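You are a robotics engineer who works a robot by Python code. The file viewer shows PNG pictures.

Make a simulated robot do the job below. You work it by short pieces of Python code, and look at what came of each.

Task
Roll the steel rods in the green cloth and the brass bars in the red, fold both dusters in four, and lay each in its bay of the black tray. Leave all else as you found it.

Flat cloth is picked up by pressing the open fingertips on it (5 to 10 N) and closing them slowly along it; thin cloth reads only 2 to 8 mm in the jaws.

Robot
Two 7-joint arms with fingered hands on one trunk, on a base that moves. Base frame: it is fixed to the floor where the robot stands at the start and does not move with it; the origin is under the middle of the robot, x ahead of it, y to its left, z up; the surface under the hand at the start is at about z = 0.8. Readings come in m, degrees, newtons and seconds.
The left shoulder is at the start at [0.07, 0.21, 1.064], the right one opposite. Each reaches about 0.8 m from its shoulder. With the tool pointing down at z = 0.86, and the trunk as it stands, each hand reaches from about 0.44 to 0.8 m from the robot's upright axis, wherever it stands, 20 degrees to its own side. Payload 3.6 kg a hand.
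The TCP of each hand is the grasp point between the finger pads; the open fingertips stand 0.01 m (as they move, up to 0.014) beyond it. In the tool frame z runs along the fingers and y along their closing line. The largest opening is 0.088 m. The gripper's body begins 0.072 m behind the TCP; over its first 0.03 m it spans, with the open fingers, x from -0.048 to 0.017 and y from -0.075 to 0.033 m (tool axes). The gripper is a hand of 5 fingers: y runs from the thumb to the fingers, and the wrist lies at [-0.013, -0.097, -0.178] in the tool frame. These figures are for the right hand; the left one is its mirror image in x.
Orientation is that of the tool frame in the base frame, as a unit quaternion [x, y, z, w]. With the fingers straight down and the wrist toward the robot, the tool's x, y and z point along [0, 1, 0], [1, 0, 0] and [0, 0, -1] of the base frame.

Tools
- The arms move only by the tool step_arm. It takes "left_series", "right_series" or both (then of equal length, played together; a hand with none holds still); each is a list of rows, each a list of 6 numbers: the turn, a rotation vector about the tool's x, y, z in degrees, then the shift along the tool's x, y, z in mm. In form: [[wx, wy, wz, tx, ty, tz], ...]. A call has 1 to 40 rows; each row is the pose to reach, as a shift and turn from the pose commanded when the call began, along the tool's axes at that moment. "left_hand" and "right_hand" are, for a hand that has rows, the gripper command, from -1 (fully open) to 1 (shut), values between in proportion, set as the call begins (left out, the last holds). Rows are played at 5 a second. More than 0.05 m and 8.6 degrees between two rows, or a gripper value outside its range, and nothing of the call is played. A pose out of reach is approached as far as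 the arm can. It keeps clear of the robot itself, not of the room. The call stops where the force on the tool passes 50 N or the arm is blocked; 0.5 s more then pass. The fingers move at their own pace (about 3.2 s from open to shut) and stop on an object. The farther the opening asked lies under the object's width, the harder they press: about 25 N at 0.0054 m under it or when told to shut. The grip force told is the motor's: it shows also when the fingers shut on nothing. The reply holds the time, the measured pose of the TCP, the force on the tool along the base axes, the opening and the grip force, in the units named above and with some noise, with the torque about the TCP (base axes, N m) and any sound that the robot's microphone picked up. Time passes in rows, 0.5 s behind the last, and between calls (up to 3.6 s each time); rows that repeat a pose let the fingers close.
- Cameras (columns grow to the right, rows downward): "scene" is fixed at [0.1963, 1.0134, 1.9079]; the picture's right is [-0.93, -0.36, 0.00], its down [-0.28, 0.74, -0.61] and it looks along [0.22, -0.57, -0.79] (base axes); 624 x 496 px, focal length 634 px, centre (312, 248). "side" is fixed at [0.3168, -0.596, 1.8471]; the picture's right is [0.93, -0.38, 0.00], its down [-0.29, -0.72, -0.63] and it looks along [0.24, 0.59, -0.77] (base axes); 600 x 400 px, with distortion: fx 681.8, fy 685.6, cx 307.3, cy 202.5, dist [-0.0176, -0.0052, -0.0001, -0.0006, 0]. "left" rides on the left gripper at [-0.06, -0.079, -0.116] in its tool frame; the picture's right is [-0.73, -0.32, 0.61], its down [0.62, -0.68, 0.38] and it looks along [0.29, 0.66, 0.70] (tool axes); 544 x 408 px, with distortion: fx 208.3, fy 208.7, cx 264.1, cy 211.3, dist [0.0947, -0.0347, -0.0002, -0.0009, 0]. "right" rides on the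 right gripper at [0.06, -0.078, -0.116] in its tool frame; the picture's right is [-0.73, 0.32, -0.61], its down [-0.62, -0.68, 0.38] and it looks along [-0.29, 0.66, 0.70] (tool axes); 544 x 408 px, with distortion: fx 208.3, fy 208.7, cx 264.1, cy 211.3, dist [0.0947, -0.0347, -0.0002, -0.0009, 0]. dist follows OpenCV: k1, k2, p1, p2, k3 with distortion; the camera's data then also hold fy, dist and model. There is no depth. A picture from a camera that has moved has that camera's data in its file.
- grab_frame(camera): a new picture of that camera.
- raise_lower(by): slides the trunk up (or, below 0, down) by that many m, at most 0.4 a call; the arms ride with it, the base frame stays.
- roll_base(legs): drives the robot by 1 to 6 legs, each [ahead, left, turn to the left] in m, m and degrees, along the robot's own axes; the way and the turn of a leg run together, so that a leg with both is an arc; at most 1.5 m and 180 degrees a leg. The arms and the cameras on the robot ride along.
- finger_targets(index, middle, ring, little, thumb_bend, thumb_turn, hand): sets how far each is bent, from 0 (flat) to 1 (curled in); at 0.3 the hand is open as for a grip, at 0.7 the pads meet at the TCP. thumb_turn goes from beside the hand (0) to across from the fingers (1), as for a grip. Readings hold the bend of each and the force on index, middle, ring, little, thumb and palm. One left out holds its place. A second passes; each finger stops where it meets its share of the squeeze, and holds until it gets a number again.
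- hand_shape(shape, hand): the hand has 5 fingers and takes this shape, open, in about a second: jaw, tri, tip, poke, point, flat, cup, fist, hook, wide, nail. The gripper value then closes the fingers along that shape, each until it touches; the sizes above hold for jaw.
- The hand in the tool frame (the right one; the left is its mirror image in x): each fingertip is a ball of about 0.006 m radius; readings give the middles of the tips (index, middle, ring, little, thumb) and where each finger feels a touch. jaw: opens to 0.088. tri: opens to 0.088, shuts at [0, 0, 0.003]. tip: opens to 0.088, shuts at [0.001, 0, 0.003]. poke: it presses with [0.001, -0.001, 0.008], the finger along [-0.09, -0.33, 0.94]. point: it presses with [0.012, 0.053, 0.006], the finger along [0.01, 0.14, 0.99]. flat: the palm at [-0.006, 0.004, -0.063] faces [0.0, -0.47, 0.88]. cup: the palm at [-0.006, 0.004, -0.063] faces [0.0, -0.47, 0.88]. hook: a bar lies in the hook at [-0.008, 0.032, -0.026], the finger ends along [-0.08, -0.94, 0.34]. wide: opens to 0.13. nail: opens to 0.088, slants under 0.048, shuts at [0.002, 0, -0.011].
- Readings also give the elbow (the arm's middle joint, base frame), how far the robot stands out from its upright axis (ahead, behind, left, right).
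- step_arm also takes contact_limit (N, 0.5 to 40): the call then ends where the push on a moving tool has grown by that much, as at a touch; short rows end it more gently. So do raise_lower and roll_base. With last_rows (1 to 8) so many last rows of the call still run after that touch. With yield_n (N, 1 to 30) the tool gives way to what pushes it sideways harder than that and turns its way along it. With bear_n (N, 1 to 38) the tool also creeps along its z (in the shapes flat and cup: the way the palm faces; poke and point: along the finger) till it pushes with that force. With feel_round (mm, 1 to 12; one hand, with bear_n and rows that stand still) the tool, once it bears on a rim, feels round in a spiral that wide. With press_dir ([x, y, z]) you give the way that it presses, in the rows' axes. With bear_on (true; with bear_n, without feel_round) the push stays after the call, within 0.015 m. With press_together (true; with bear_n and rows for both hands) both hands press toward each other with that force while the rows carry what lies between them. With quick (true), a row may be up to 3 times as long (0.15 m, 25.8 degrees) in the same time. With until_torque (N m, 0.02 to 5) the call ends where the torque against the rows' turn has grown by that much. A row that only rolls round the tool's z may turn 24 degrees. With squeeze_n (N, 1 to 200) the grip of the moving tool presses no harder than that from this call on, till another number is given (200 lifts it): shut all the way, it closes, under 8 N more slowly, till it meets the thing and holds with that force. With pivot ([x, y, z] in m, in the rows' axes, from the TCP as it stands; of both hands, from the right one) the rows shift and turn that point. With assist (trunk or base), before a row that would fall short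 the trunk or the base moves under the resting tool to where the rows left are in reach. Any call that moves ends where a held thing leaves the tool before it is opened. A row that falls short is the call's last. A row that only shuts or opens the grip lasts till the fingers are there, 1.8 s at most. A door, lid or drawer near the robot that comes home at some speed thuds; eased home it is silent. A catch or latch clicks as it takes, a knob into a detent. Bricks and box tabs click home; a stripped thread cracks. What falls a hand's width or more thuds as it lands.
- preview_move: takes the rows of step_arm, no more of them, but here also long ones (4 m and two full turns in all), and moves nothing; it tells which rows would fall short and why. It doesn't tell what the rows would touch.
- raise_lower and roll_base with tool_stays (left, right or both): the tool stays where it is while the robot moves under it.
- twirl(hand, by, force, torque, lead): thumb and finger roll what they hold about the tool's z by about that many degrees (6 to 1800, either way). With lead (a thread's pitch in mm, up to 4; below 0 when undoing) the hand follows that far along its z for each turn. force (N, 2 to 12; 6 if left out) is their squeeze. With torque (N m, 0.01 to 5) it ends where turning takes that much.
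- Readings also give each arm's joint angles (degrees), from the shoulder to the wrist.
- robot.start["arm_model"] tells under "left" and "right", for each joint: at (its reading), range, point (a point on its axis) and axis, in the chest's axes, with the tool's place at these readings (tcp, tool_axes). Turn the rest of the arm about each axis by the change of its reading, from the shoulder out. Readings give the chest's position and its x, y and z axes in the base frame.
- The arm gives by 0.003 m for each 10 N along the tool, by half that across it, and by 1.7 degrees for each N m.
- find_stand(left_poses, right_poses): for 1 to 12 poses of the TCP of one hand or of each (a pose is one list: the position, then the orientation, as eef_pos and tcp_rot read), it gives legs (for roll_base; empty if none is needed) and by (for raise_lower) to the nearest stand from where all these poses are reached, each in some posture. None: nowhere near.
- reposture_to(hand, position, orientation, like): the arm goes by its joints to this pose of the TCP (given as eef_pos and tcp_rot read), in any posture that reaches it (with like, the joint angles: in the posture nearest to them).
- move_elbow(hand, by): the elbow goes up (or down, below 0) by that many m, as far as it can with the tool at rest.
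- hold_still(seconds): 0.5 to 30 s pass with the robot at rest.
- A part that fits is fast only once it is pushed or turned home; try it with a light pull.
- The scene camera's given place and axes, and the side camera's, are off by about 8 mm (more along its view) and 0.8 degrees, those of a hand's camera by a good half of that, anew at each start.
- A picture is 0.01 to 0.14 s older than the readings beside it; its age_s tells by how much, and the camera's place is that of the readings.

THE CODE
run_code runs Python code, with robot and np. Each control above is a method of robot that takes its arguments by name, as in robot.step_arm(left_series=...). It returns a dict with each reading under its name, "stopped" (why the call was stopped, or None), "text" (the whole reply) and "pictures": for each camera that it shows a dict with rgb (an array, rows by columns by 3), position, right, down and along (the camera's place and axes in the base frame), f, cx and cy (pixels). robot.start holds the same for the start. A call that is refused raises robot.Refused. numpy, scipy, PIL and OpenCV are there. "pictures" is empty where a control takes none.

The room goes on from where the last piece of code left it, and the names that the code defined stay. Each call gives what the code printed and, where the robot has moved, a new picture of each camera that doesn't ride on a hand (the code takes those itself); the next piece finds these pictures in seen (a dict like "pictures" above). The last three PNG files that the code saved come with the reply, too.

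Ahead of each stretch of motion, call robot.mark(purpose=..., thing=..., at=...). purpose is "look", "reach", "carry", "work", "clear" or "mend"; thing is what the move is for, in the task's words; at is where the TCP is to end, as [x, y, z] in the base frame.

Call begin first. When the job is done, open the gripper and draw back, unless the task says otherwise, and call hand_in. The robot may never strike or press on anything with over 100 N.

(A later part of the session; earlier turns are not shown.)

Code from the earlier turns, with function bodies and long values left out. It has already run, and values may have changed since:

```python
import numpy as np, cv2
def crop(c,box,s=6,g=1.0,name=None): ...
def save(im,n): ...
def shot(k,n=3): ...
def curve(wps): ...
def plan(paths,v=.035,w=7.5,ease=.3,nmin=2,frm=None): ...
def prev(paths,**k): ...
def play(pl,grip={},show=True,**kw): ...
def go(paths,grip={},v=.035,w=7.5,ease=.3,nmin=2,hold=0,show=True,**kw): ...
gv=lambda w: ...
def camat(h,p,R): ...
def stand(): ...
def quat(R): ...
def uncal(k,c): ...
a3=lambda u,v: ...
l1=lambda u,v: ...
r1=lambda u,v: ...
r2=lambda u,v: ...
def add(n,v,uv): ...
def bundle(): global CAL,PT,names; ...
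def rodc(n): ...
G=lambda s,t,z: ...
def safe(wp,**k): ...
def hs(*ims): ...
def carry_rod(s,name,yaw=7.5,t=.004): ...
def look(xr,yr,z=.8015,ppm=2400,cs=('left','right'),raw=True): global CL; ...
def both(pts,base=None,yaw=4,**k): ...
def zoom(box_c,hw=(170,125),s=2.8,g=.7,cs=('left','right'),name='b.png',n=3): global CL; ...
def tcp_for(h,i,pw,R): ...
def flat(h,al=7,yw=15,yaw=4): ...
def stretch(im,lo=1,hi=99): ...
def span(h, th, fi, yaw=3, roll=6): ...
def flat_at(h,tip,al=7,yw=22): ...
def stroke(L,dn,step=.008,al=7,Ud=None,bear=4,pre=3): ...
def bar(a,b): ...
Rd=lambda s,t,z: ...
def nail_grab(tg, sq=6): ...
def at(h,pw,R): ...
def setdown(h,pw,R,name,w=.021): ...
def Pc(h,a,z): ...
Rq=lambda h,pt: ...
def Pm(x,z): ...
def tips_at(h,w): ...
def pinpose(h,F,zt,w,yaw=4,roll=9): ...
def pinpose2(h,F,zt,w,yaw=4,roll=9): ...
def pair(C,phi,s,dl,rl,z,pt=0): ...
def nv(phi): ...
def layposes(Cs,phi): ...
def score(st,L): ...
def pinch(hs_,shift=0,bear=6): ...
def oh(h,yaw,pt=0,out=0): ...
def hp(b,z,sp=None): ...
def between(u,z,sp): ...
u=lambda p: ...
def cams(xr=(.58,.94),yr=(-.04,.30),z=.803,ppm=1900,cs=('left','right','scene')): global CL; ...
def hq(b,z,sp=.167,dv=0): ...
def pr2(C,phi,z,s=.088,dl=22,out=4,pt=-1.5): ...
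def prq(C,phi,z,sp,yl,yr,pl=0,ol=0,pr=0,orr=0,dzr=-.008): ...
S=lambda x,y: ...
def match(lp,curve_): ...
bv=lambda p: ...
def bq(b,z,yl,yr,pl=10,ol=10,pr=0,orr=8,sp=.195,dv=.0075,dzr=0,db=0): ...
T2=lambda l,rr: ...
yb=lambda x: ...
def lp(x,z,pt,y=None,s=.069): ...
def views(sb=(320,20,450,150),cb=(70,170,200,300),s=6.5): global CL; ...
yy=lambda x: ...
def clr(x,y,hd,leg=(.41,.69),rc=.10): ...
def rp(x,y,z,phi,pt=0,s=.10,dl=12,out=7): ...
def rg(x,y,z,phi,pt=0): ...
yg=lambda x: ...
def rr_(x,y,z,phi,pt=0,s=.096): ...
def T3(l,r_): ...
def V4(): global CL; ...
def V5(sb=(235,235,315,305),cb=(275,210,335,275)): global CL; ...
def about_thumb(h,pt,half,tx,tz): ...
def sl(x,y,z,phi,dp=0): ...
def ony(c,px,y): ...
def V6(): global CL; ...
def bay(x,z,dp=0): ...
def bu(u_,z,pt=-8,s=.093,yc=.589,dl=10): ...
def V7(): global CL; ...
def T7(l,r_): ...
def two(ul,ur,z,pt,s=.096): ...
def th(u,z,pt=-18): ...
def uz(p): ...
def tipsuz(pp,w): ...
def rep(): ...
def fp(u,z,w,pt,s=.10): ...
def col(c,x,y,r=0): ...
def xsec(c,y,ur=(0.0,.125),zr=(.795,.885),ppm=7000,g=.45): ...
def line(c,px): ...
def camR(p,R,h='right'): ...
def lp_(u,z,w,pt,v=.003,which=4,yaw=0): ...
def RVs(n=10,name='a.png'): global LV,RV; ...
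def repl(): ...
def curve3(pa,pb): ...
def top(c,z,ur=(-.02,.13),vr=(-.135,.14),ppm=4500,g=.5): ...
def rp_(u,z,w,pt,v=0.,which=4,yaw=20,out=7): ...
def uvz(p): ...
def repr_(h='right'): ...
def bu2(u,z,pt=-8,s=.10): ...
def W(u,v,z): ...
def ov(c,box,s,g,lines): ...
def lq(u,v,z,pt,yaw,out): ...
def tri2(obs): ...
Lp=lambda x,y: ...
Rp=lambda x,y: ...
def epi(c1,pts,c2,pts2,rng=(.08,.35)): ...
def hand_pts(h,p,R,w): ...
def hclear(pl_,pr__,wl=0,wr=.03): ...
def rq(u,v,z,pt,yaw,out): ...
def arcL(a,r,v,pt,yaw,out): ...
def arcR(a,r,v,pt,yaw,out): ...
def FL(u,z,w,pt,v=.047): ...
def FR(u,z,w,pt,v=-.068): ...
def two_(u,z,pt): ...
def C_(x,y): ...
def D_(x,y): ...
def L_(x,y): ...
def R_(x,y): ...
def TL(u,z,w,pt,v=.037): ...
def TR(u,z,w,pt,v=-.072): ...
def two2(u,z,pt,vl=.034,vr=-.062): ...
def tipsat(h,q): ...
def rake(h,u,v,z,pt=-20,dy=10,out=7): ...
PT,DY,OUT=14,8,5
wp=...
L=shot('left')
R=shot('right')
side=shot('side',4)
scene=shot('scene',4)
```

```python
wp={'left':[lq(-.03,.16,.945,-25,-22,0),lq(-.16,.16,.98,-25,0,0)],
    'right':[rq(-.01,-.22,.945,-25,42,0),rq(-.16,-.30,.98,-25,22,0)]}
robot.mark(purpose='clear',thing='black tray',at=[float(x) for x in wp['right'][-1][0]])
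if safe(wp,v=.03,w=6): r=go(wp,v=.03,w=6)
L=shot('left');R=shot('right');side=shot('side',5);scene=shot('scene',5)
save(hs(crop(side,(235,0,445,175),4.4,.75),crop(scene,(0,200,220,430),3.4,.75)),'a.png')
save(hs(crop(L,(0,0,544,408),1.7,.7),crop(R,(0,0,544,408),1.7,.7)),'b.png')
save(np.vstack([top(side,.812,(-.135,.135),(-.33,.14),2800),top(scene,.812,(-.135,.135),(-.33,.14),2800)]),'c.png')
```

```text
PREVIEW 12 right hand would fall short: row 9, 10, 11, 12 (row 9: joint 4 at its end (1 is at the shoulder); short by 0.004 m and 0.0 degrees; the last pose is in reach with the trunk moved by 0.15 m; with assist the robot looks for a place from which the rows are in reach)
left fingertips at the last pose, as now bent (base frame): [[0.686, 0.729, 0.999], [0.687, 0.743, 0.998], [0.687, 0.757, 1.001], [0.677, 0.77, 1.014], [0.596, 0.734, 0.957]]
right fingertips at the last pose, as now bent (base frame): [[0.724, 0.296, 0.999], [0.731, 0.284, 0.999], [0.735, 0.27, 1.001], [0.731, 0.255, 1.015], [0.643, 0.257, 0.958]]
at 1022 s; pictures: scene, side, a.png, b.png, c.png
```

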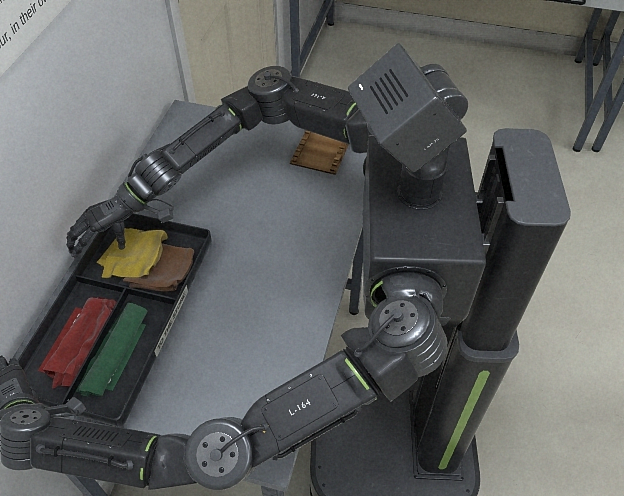

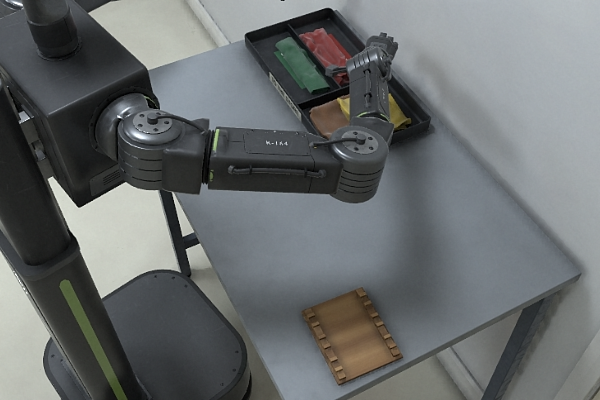

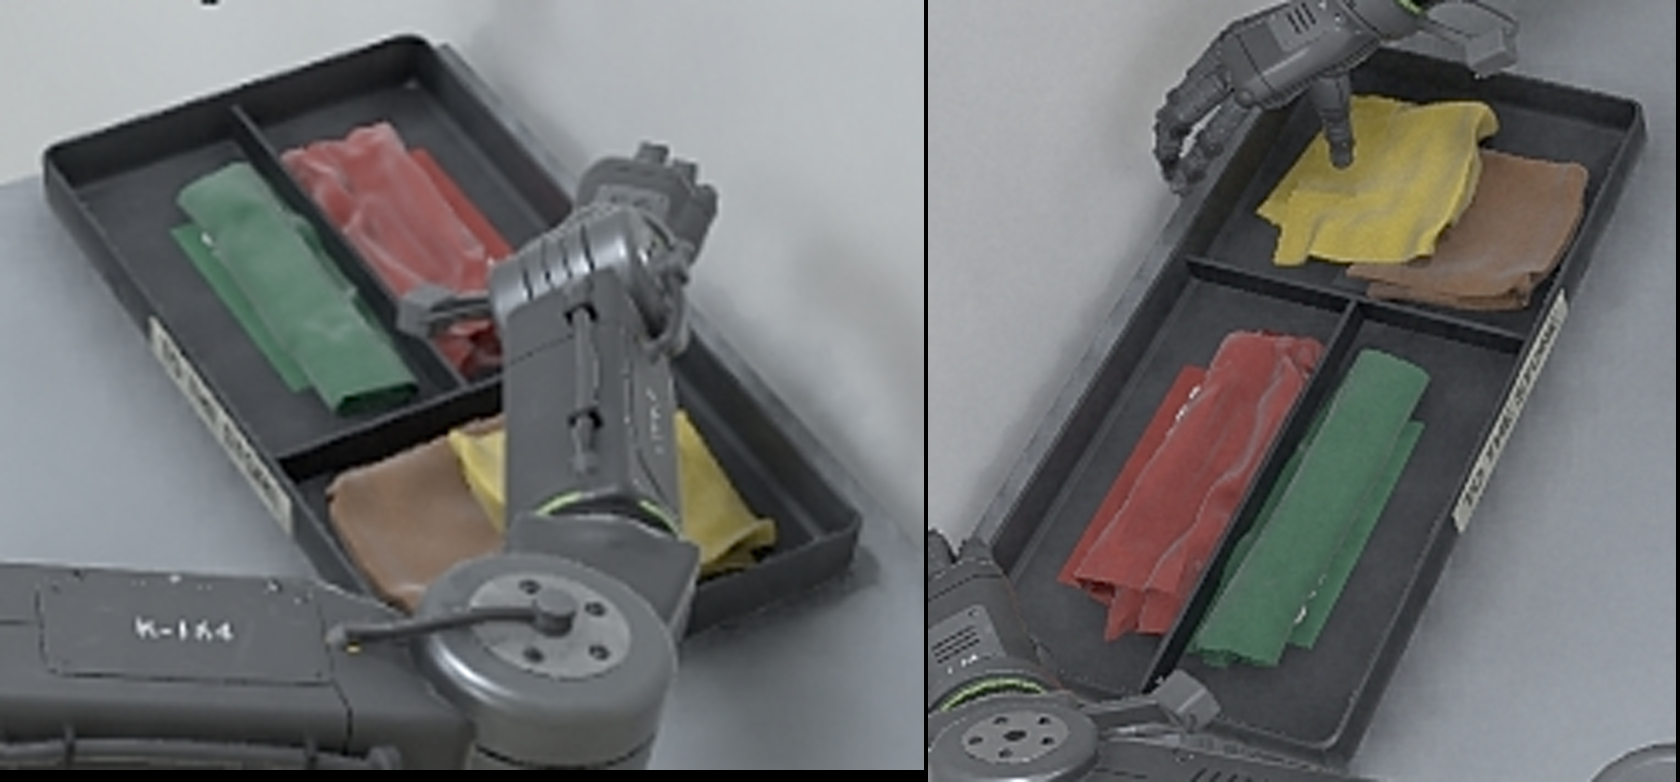

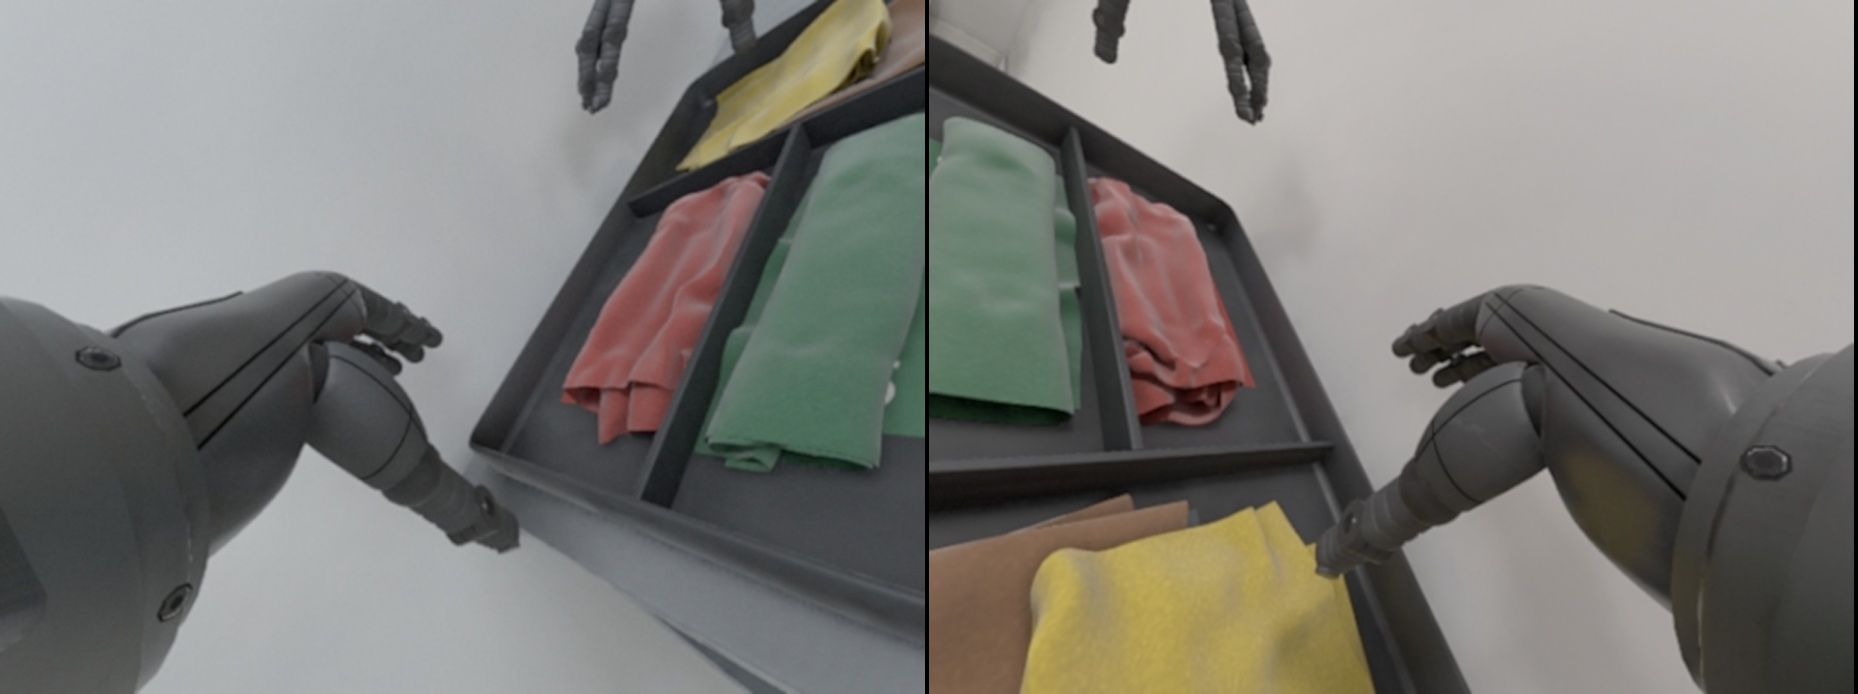

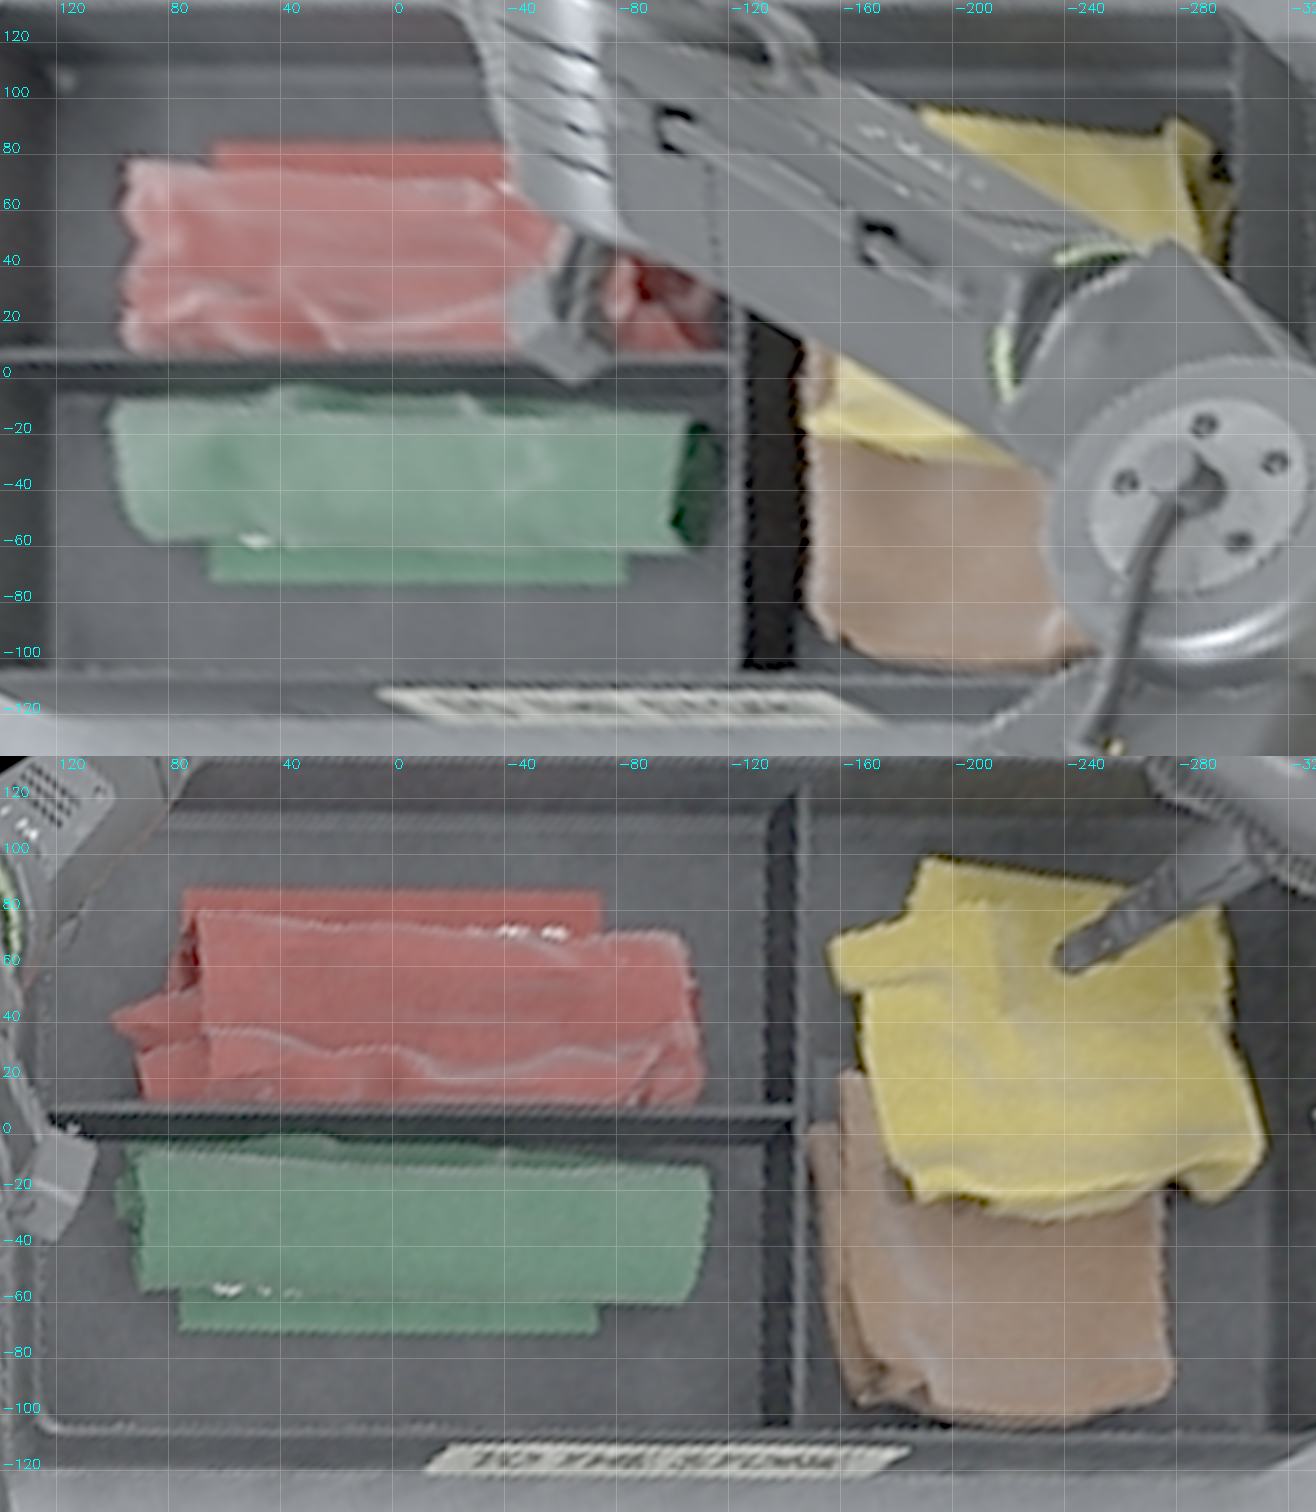

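```python
for tgt in (rq(-.11,-.38,.98,-15,22,0),rq(-.08,-.40,.98,-12,22,0),rq(-.05,-.40,.99,-12,25,0)):
    wp={'left':[lq(-.03,.16,.945,-23,-22,0),lq(-.16,.16,.98,-18,0,0)],
        'right':[rq(.01,-.25,.945,-21,42,0),tgt]}
    if safe(wp,v=.03,w=6):
        robot.mark(purpose='clear',thing='black tray',at=[float(x) for x in tgt[0]])
        r=go(wp,v=.03,w=6);break
L=shot('left');R=shot('right');side=shot('side',5);scene=shot('scene',5)
save(hs(crop(side,(235,0,445,175),4.4,.75),crop(scene,(0,200,220,430),3.4,.75)),'a.png')
save(hs(crop(L,(0,0,544,408),1.7,.7),crop(R,(0,0,544,408),1.7,.7)),'b.png')
save(np.vstack([top(side,.812,(-.135,.135),(-.33,.14),2800),top(scene,.812,(-.135,.135),(-.33,.14),2800)]),'c.png')
```

```text
t 1027.4 stopped: None
  left [0.6403 0.7341 0.9804] ypr [ -0.1 -18.1  -0.3] F [0.6, 0.1, 0.7] w 0.0809 g 0.0 [0.0, 0.1, 0.0, 0.0, 0.0, 0.1] q [75.6, 80.8, -73.6, 124.5, 59.5, -44.6, 37.5]
  right [0.7415 0.2    0.9801] ypr [ 22.2 -15.    0.3] F [0.3, -0.1, -0.3] w 0.0812 g 0.0 [0.0, 0.0, 0.1, 0.0, 0.1, 0.1] q [83.0, 86.3, -80.1, 141.8, 47.8, -61.7, 62.2]
at 1028 s; pictures: scene, side, a.png, b.png, c.png
```

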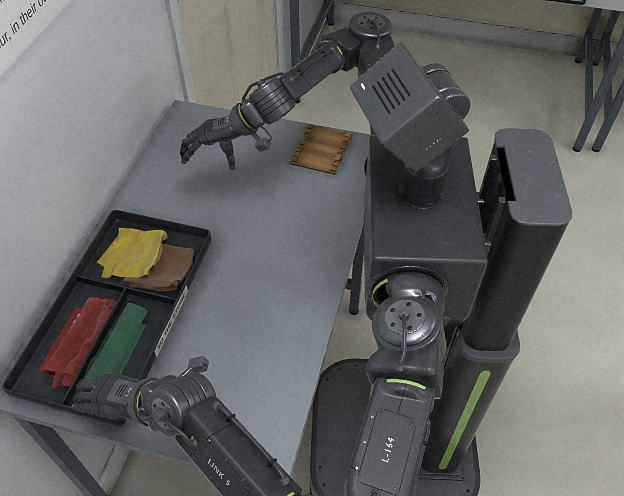

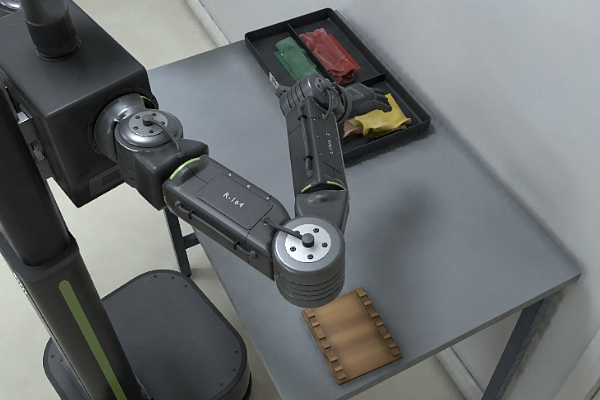

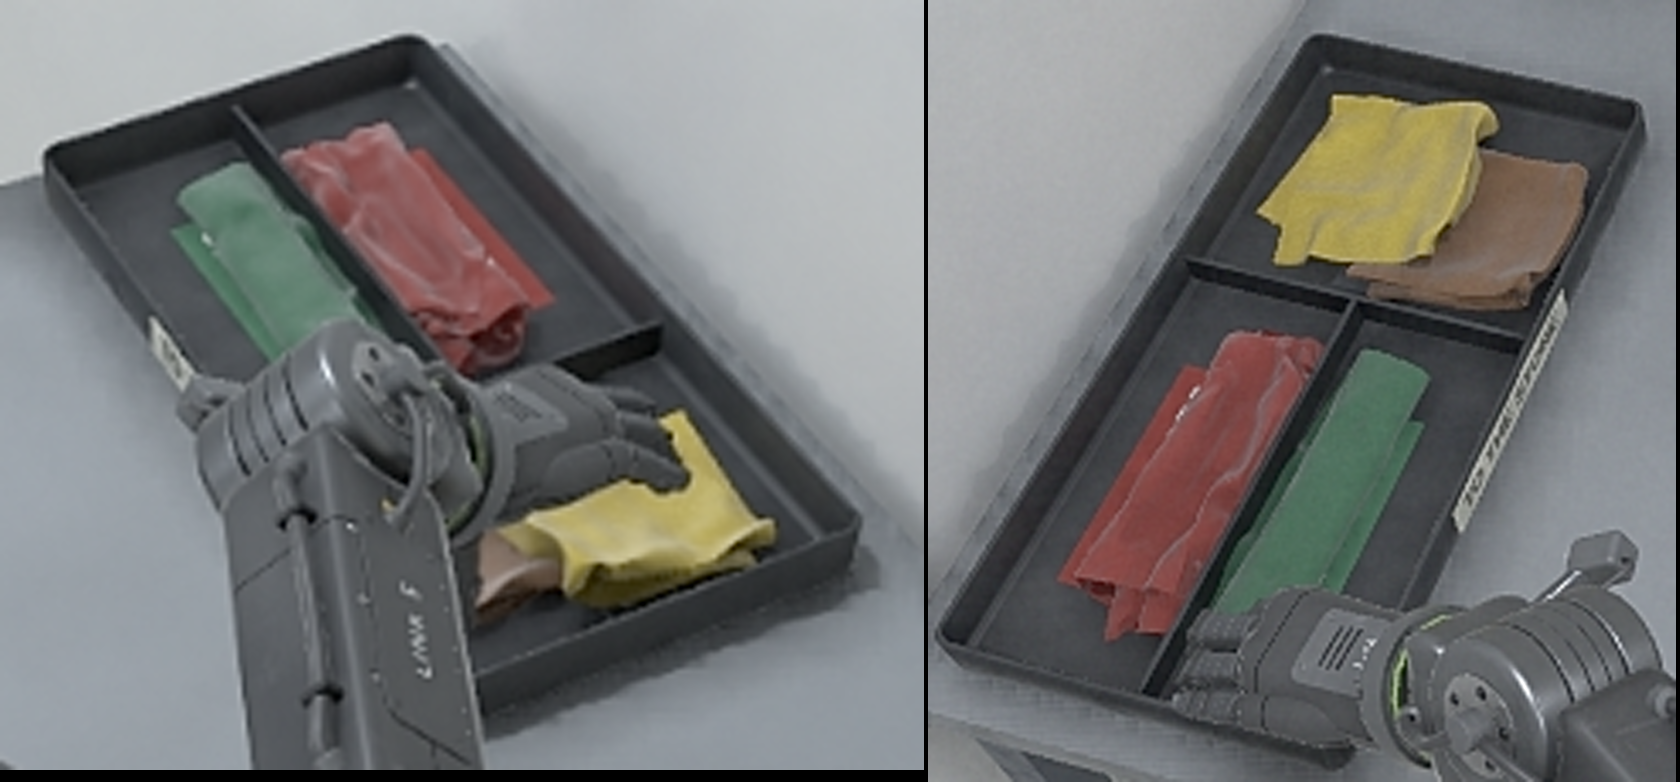

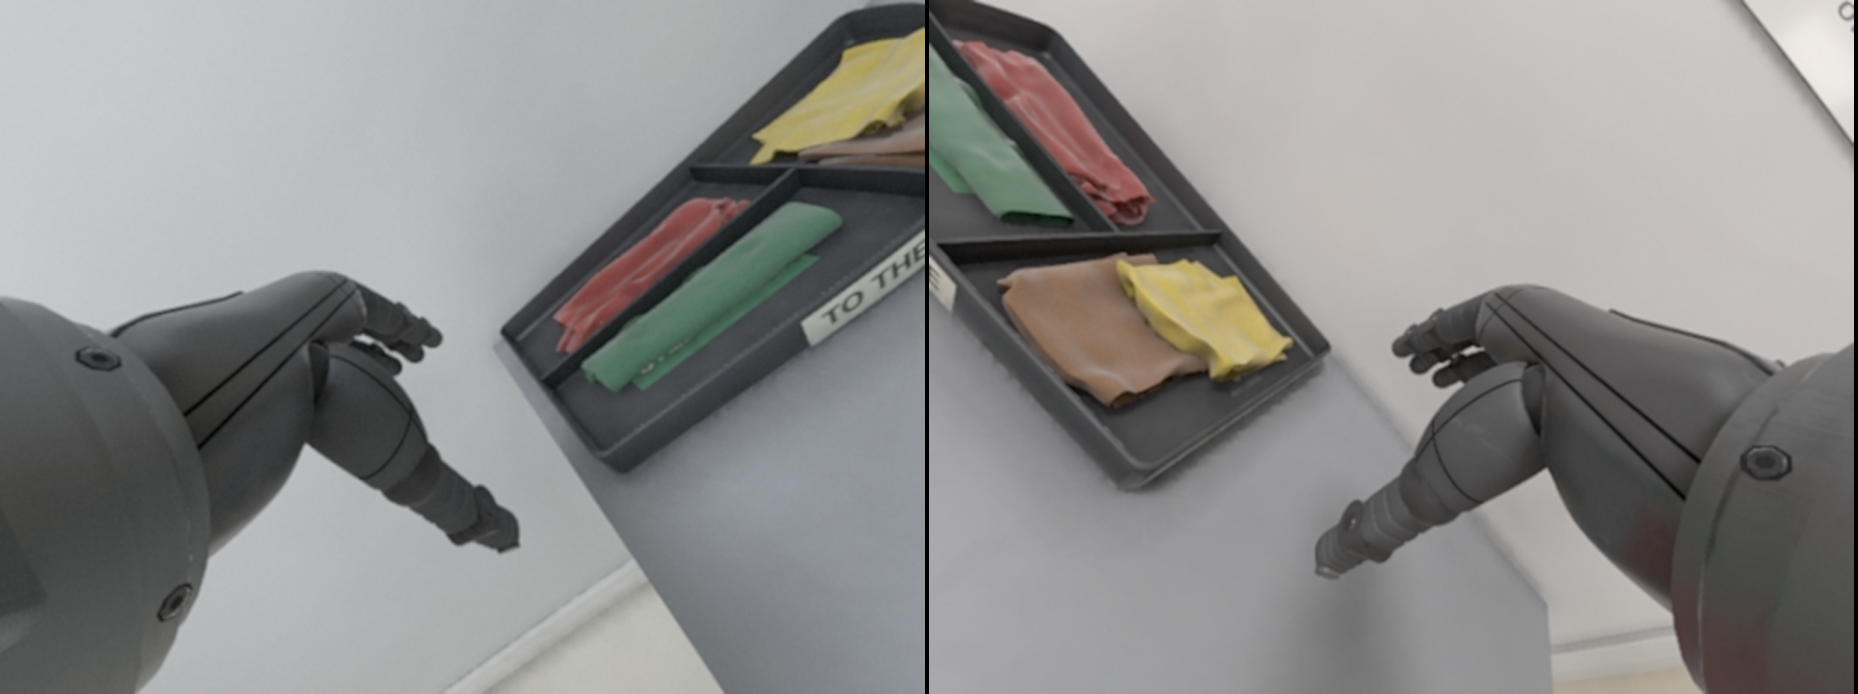

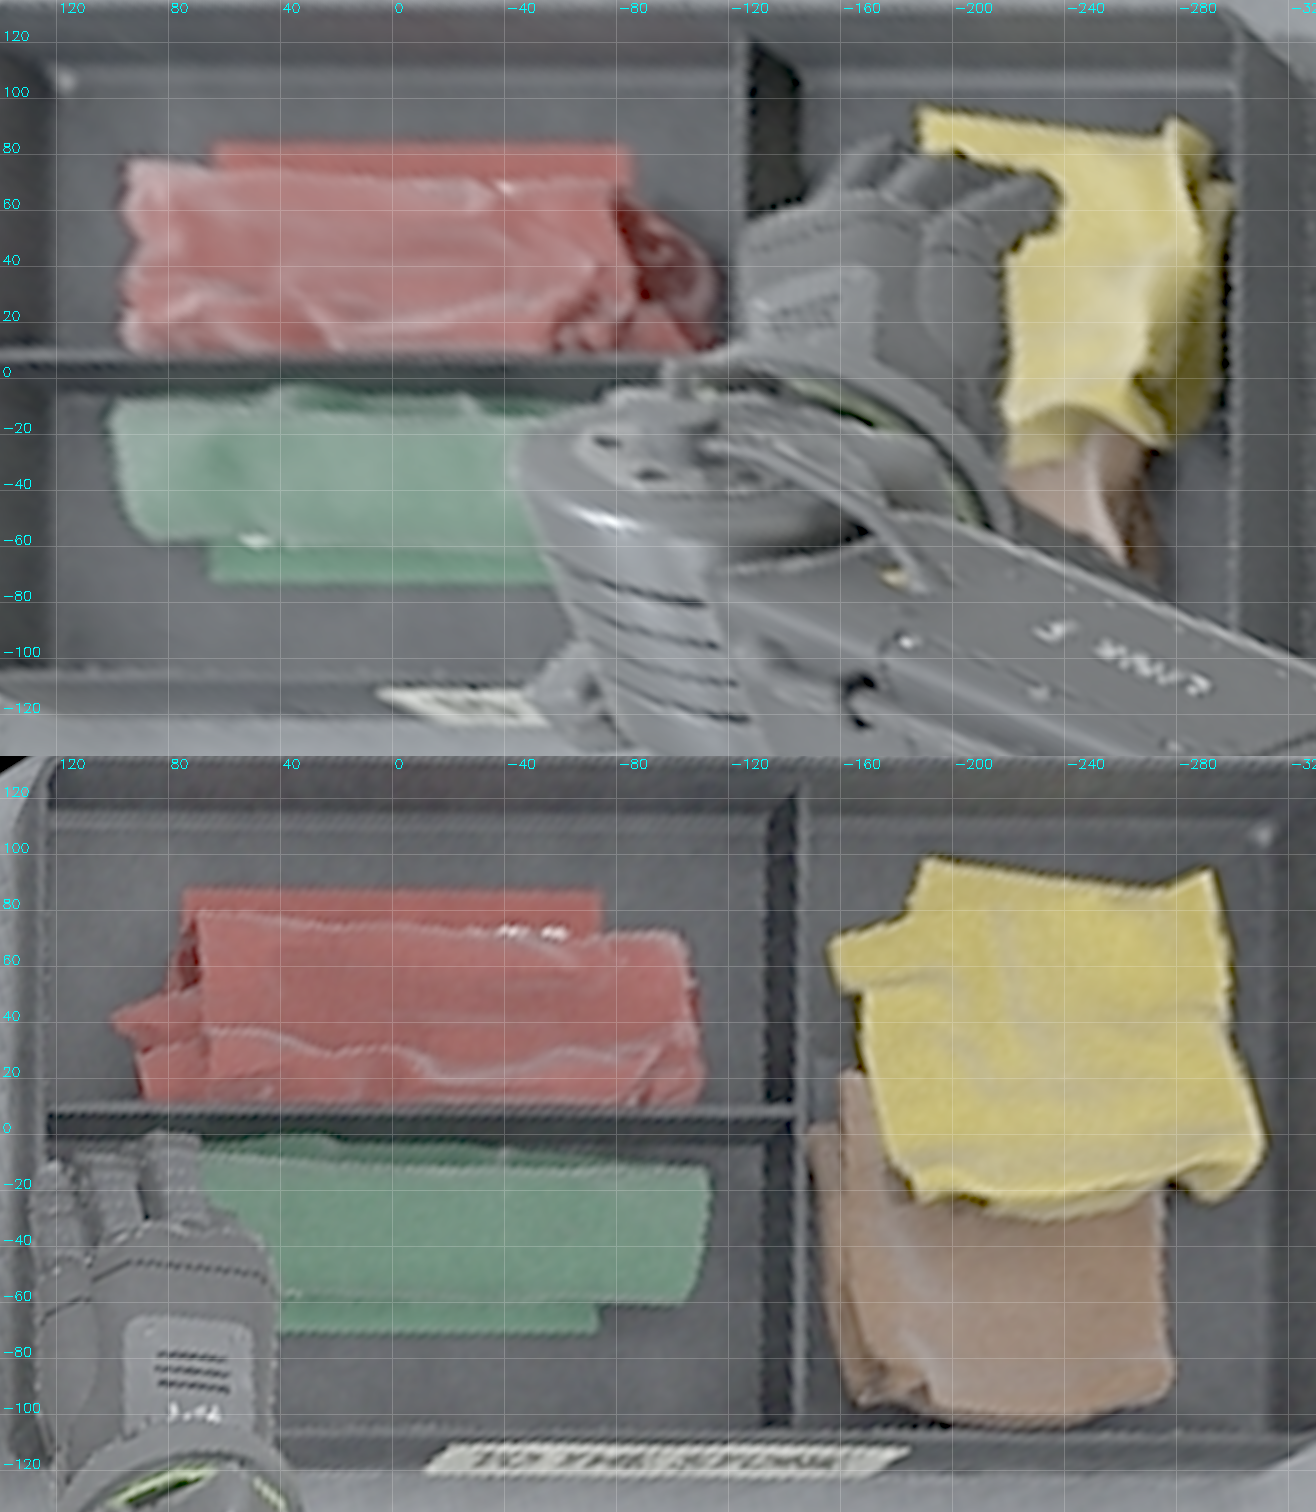

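Request:
hand_in()

```text
Handed in.
```

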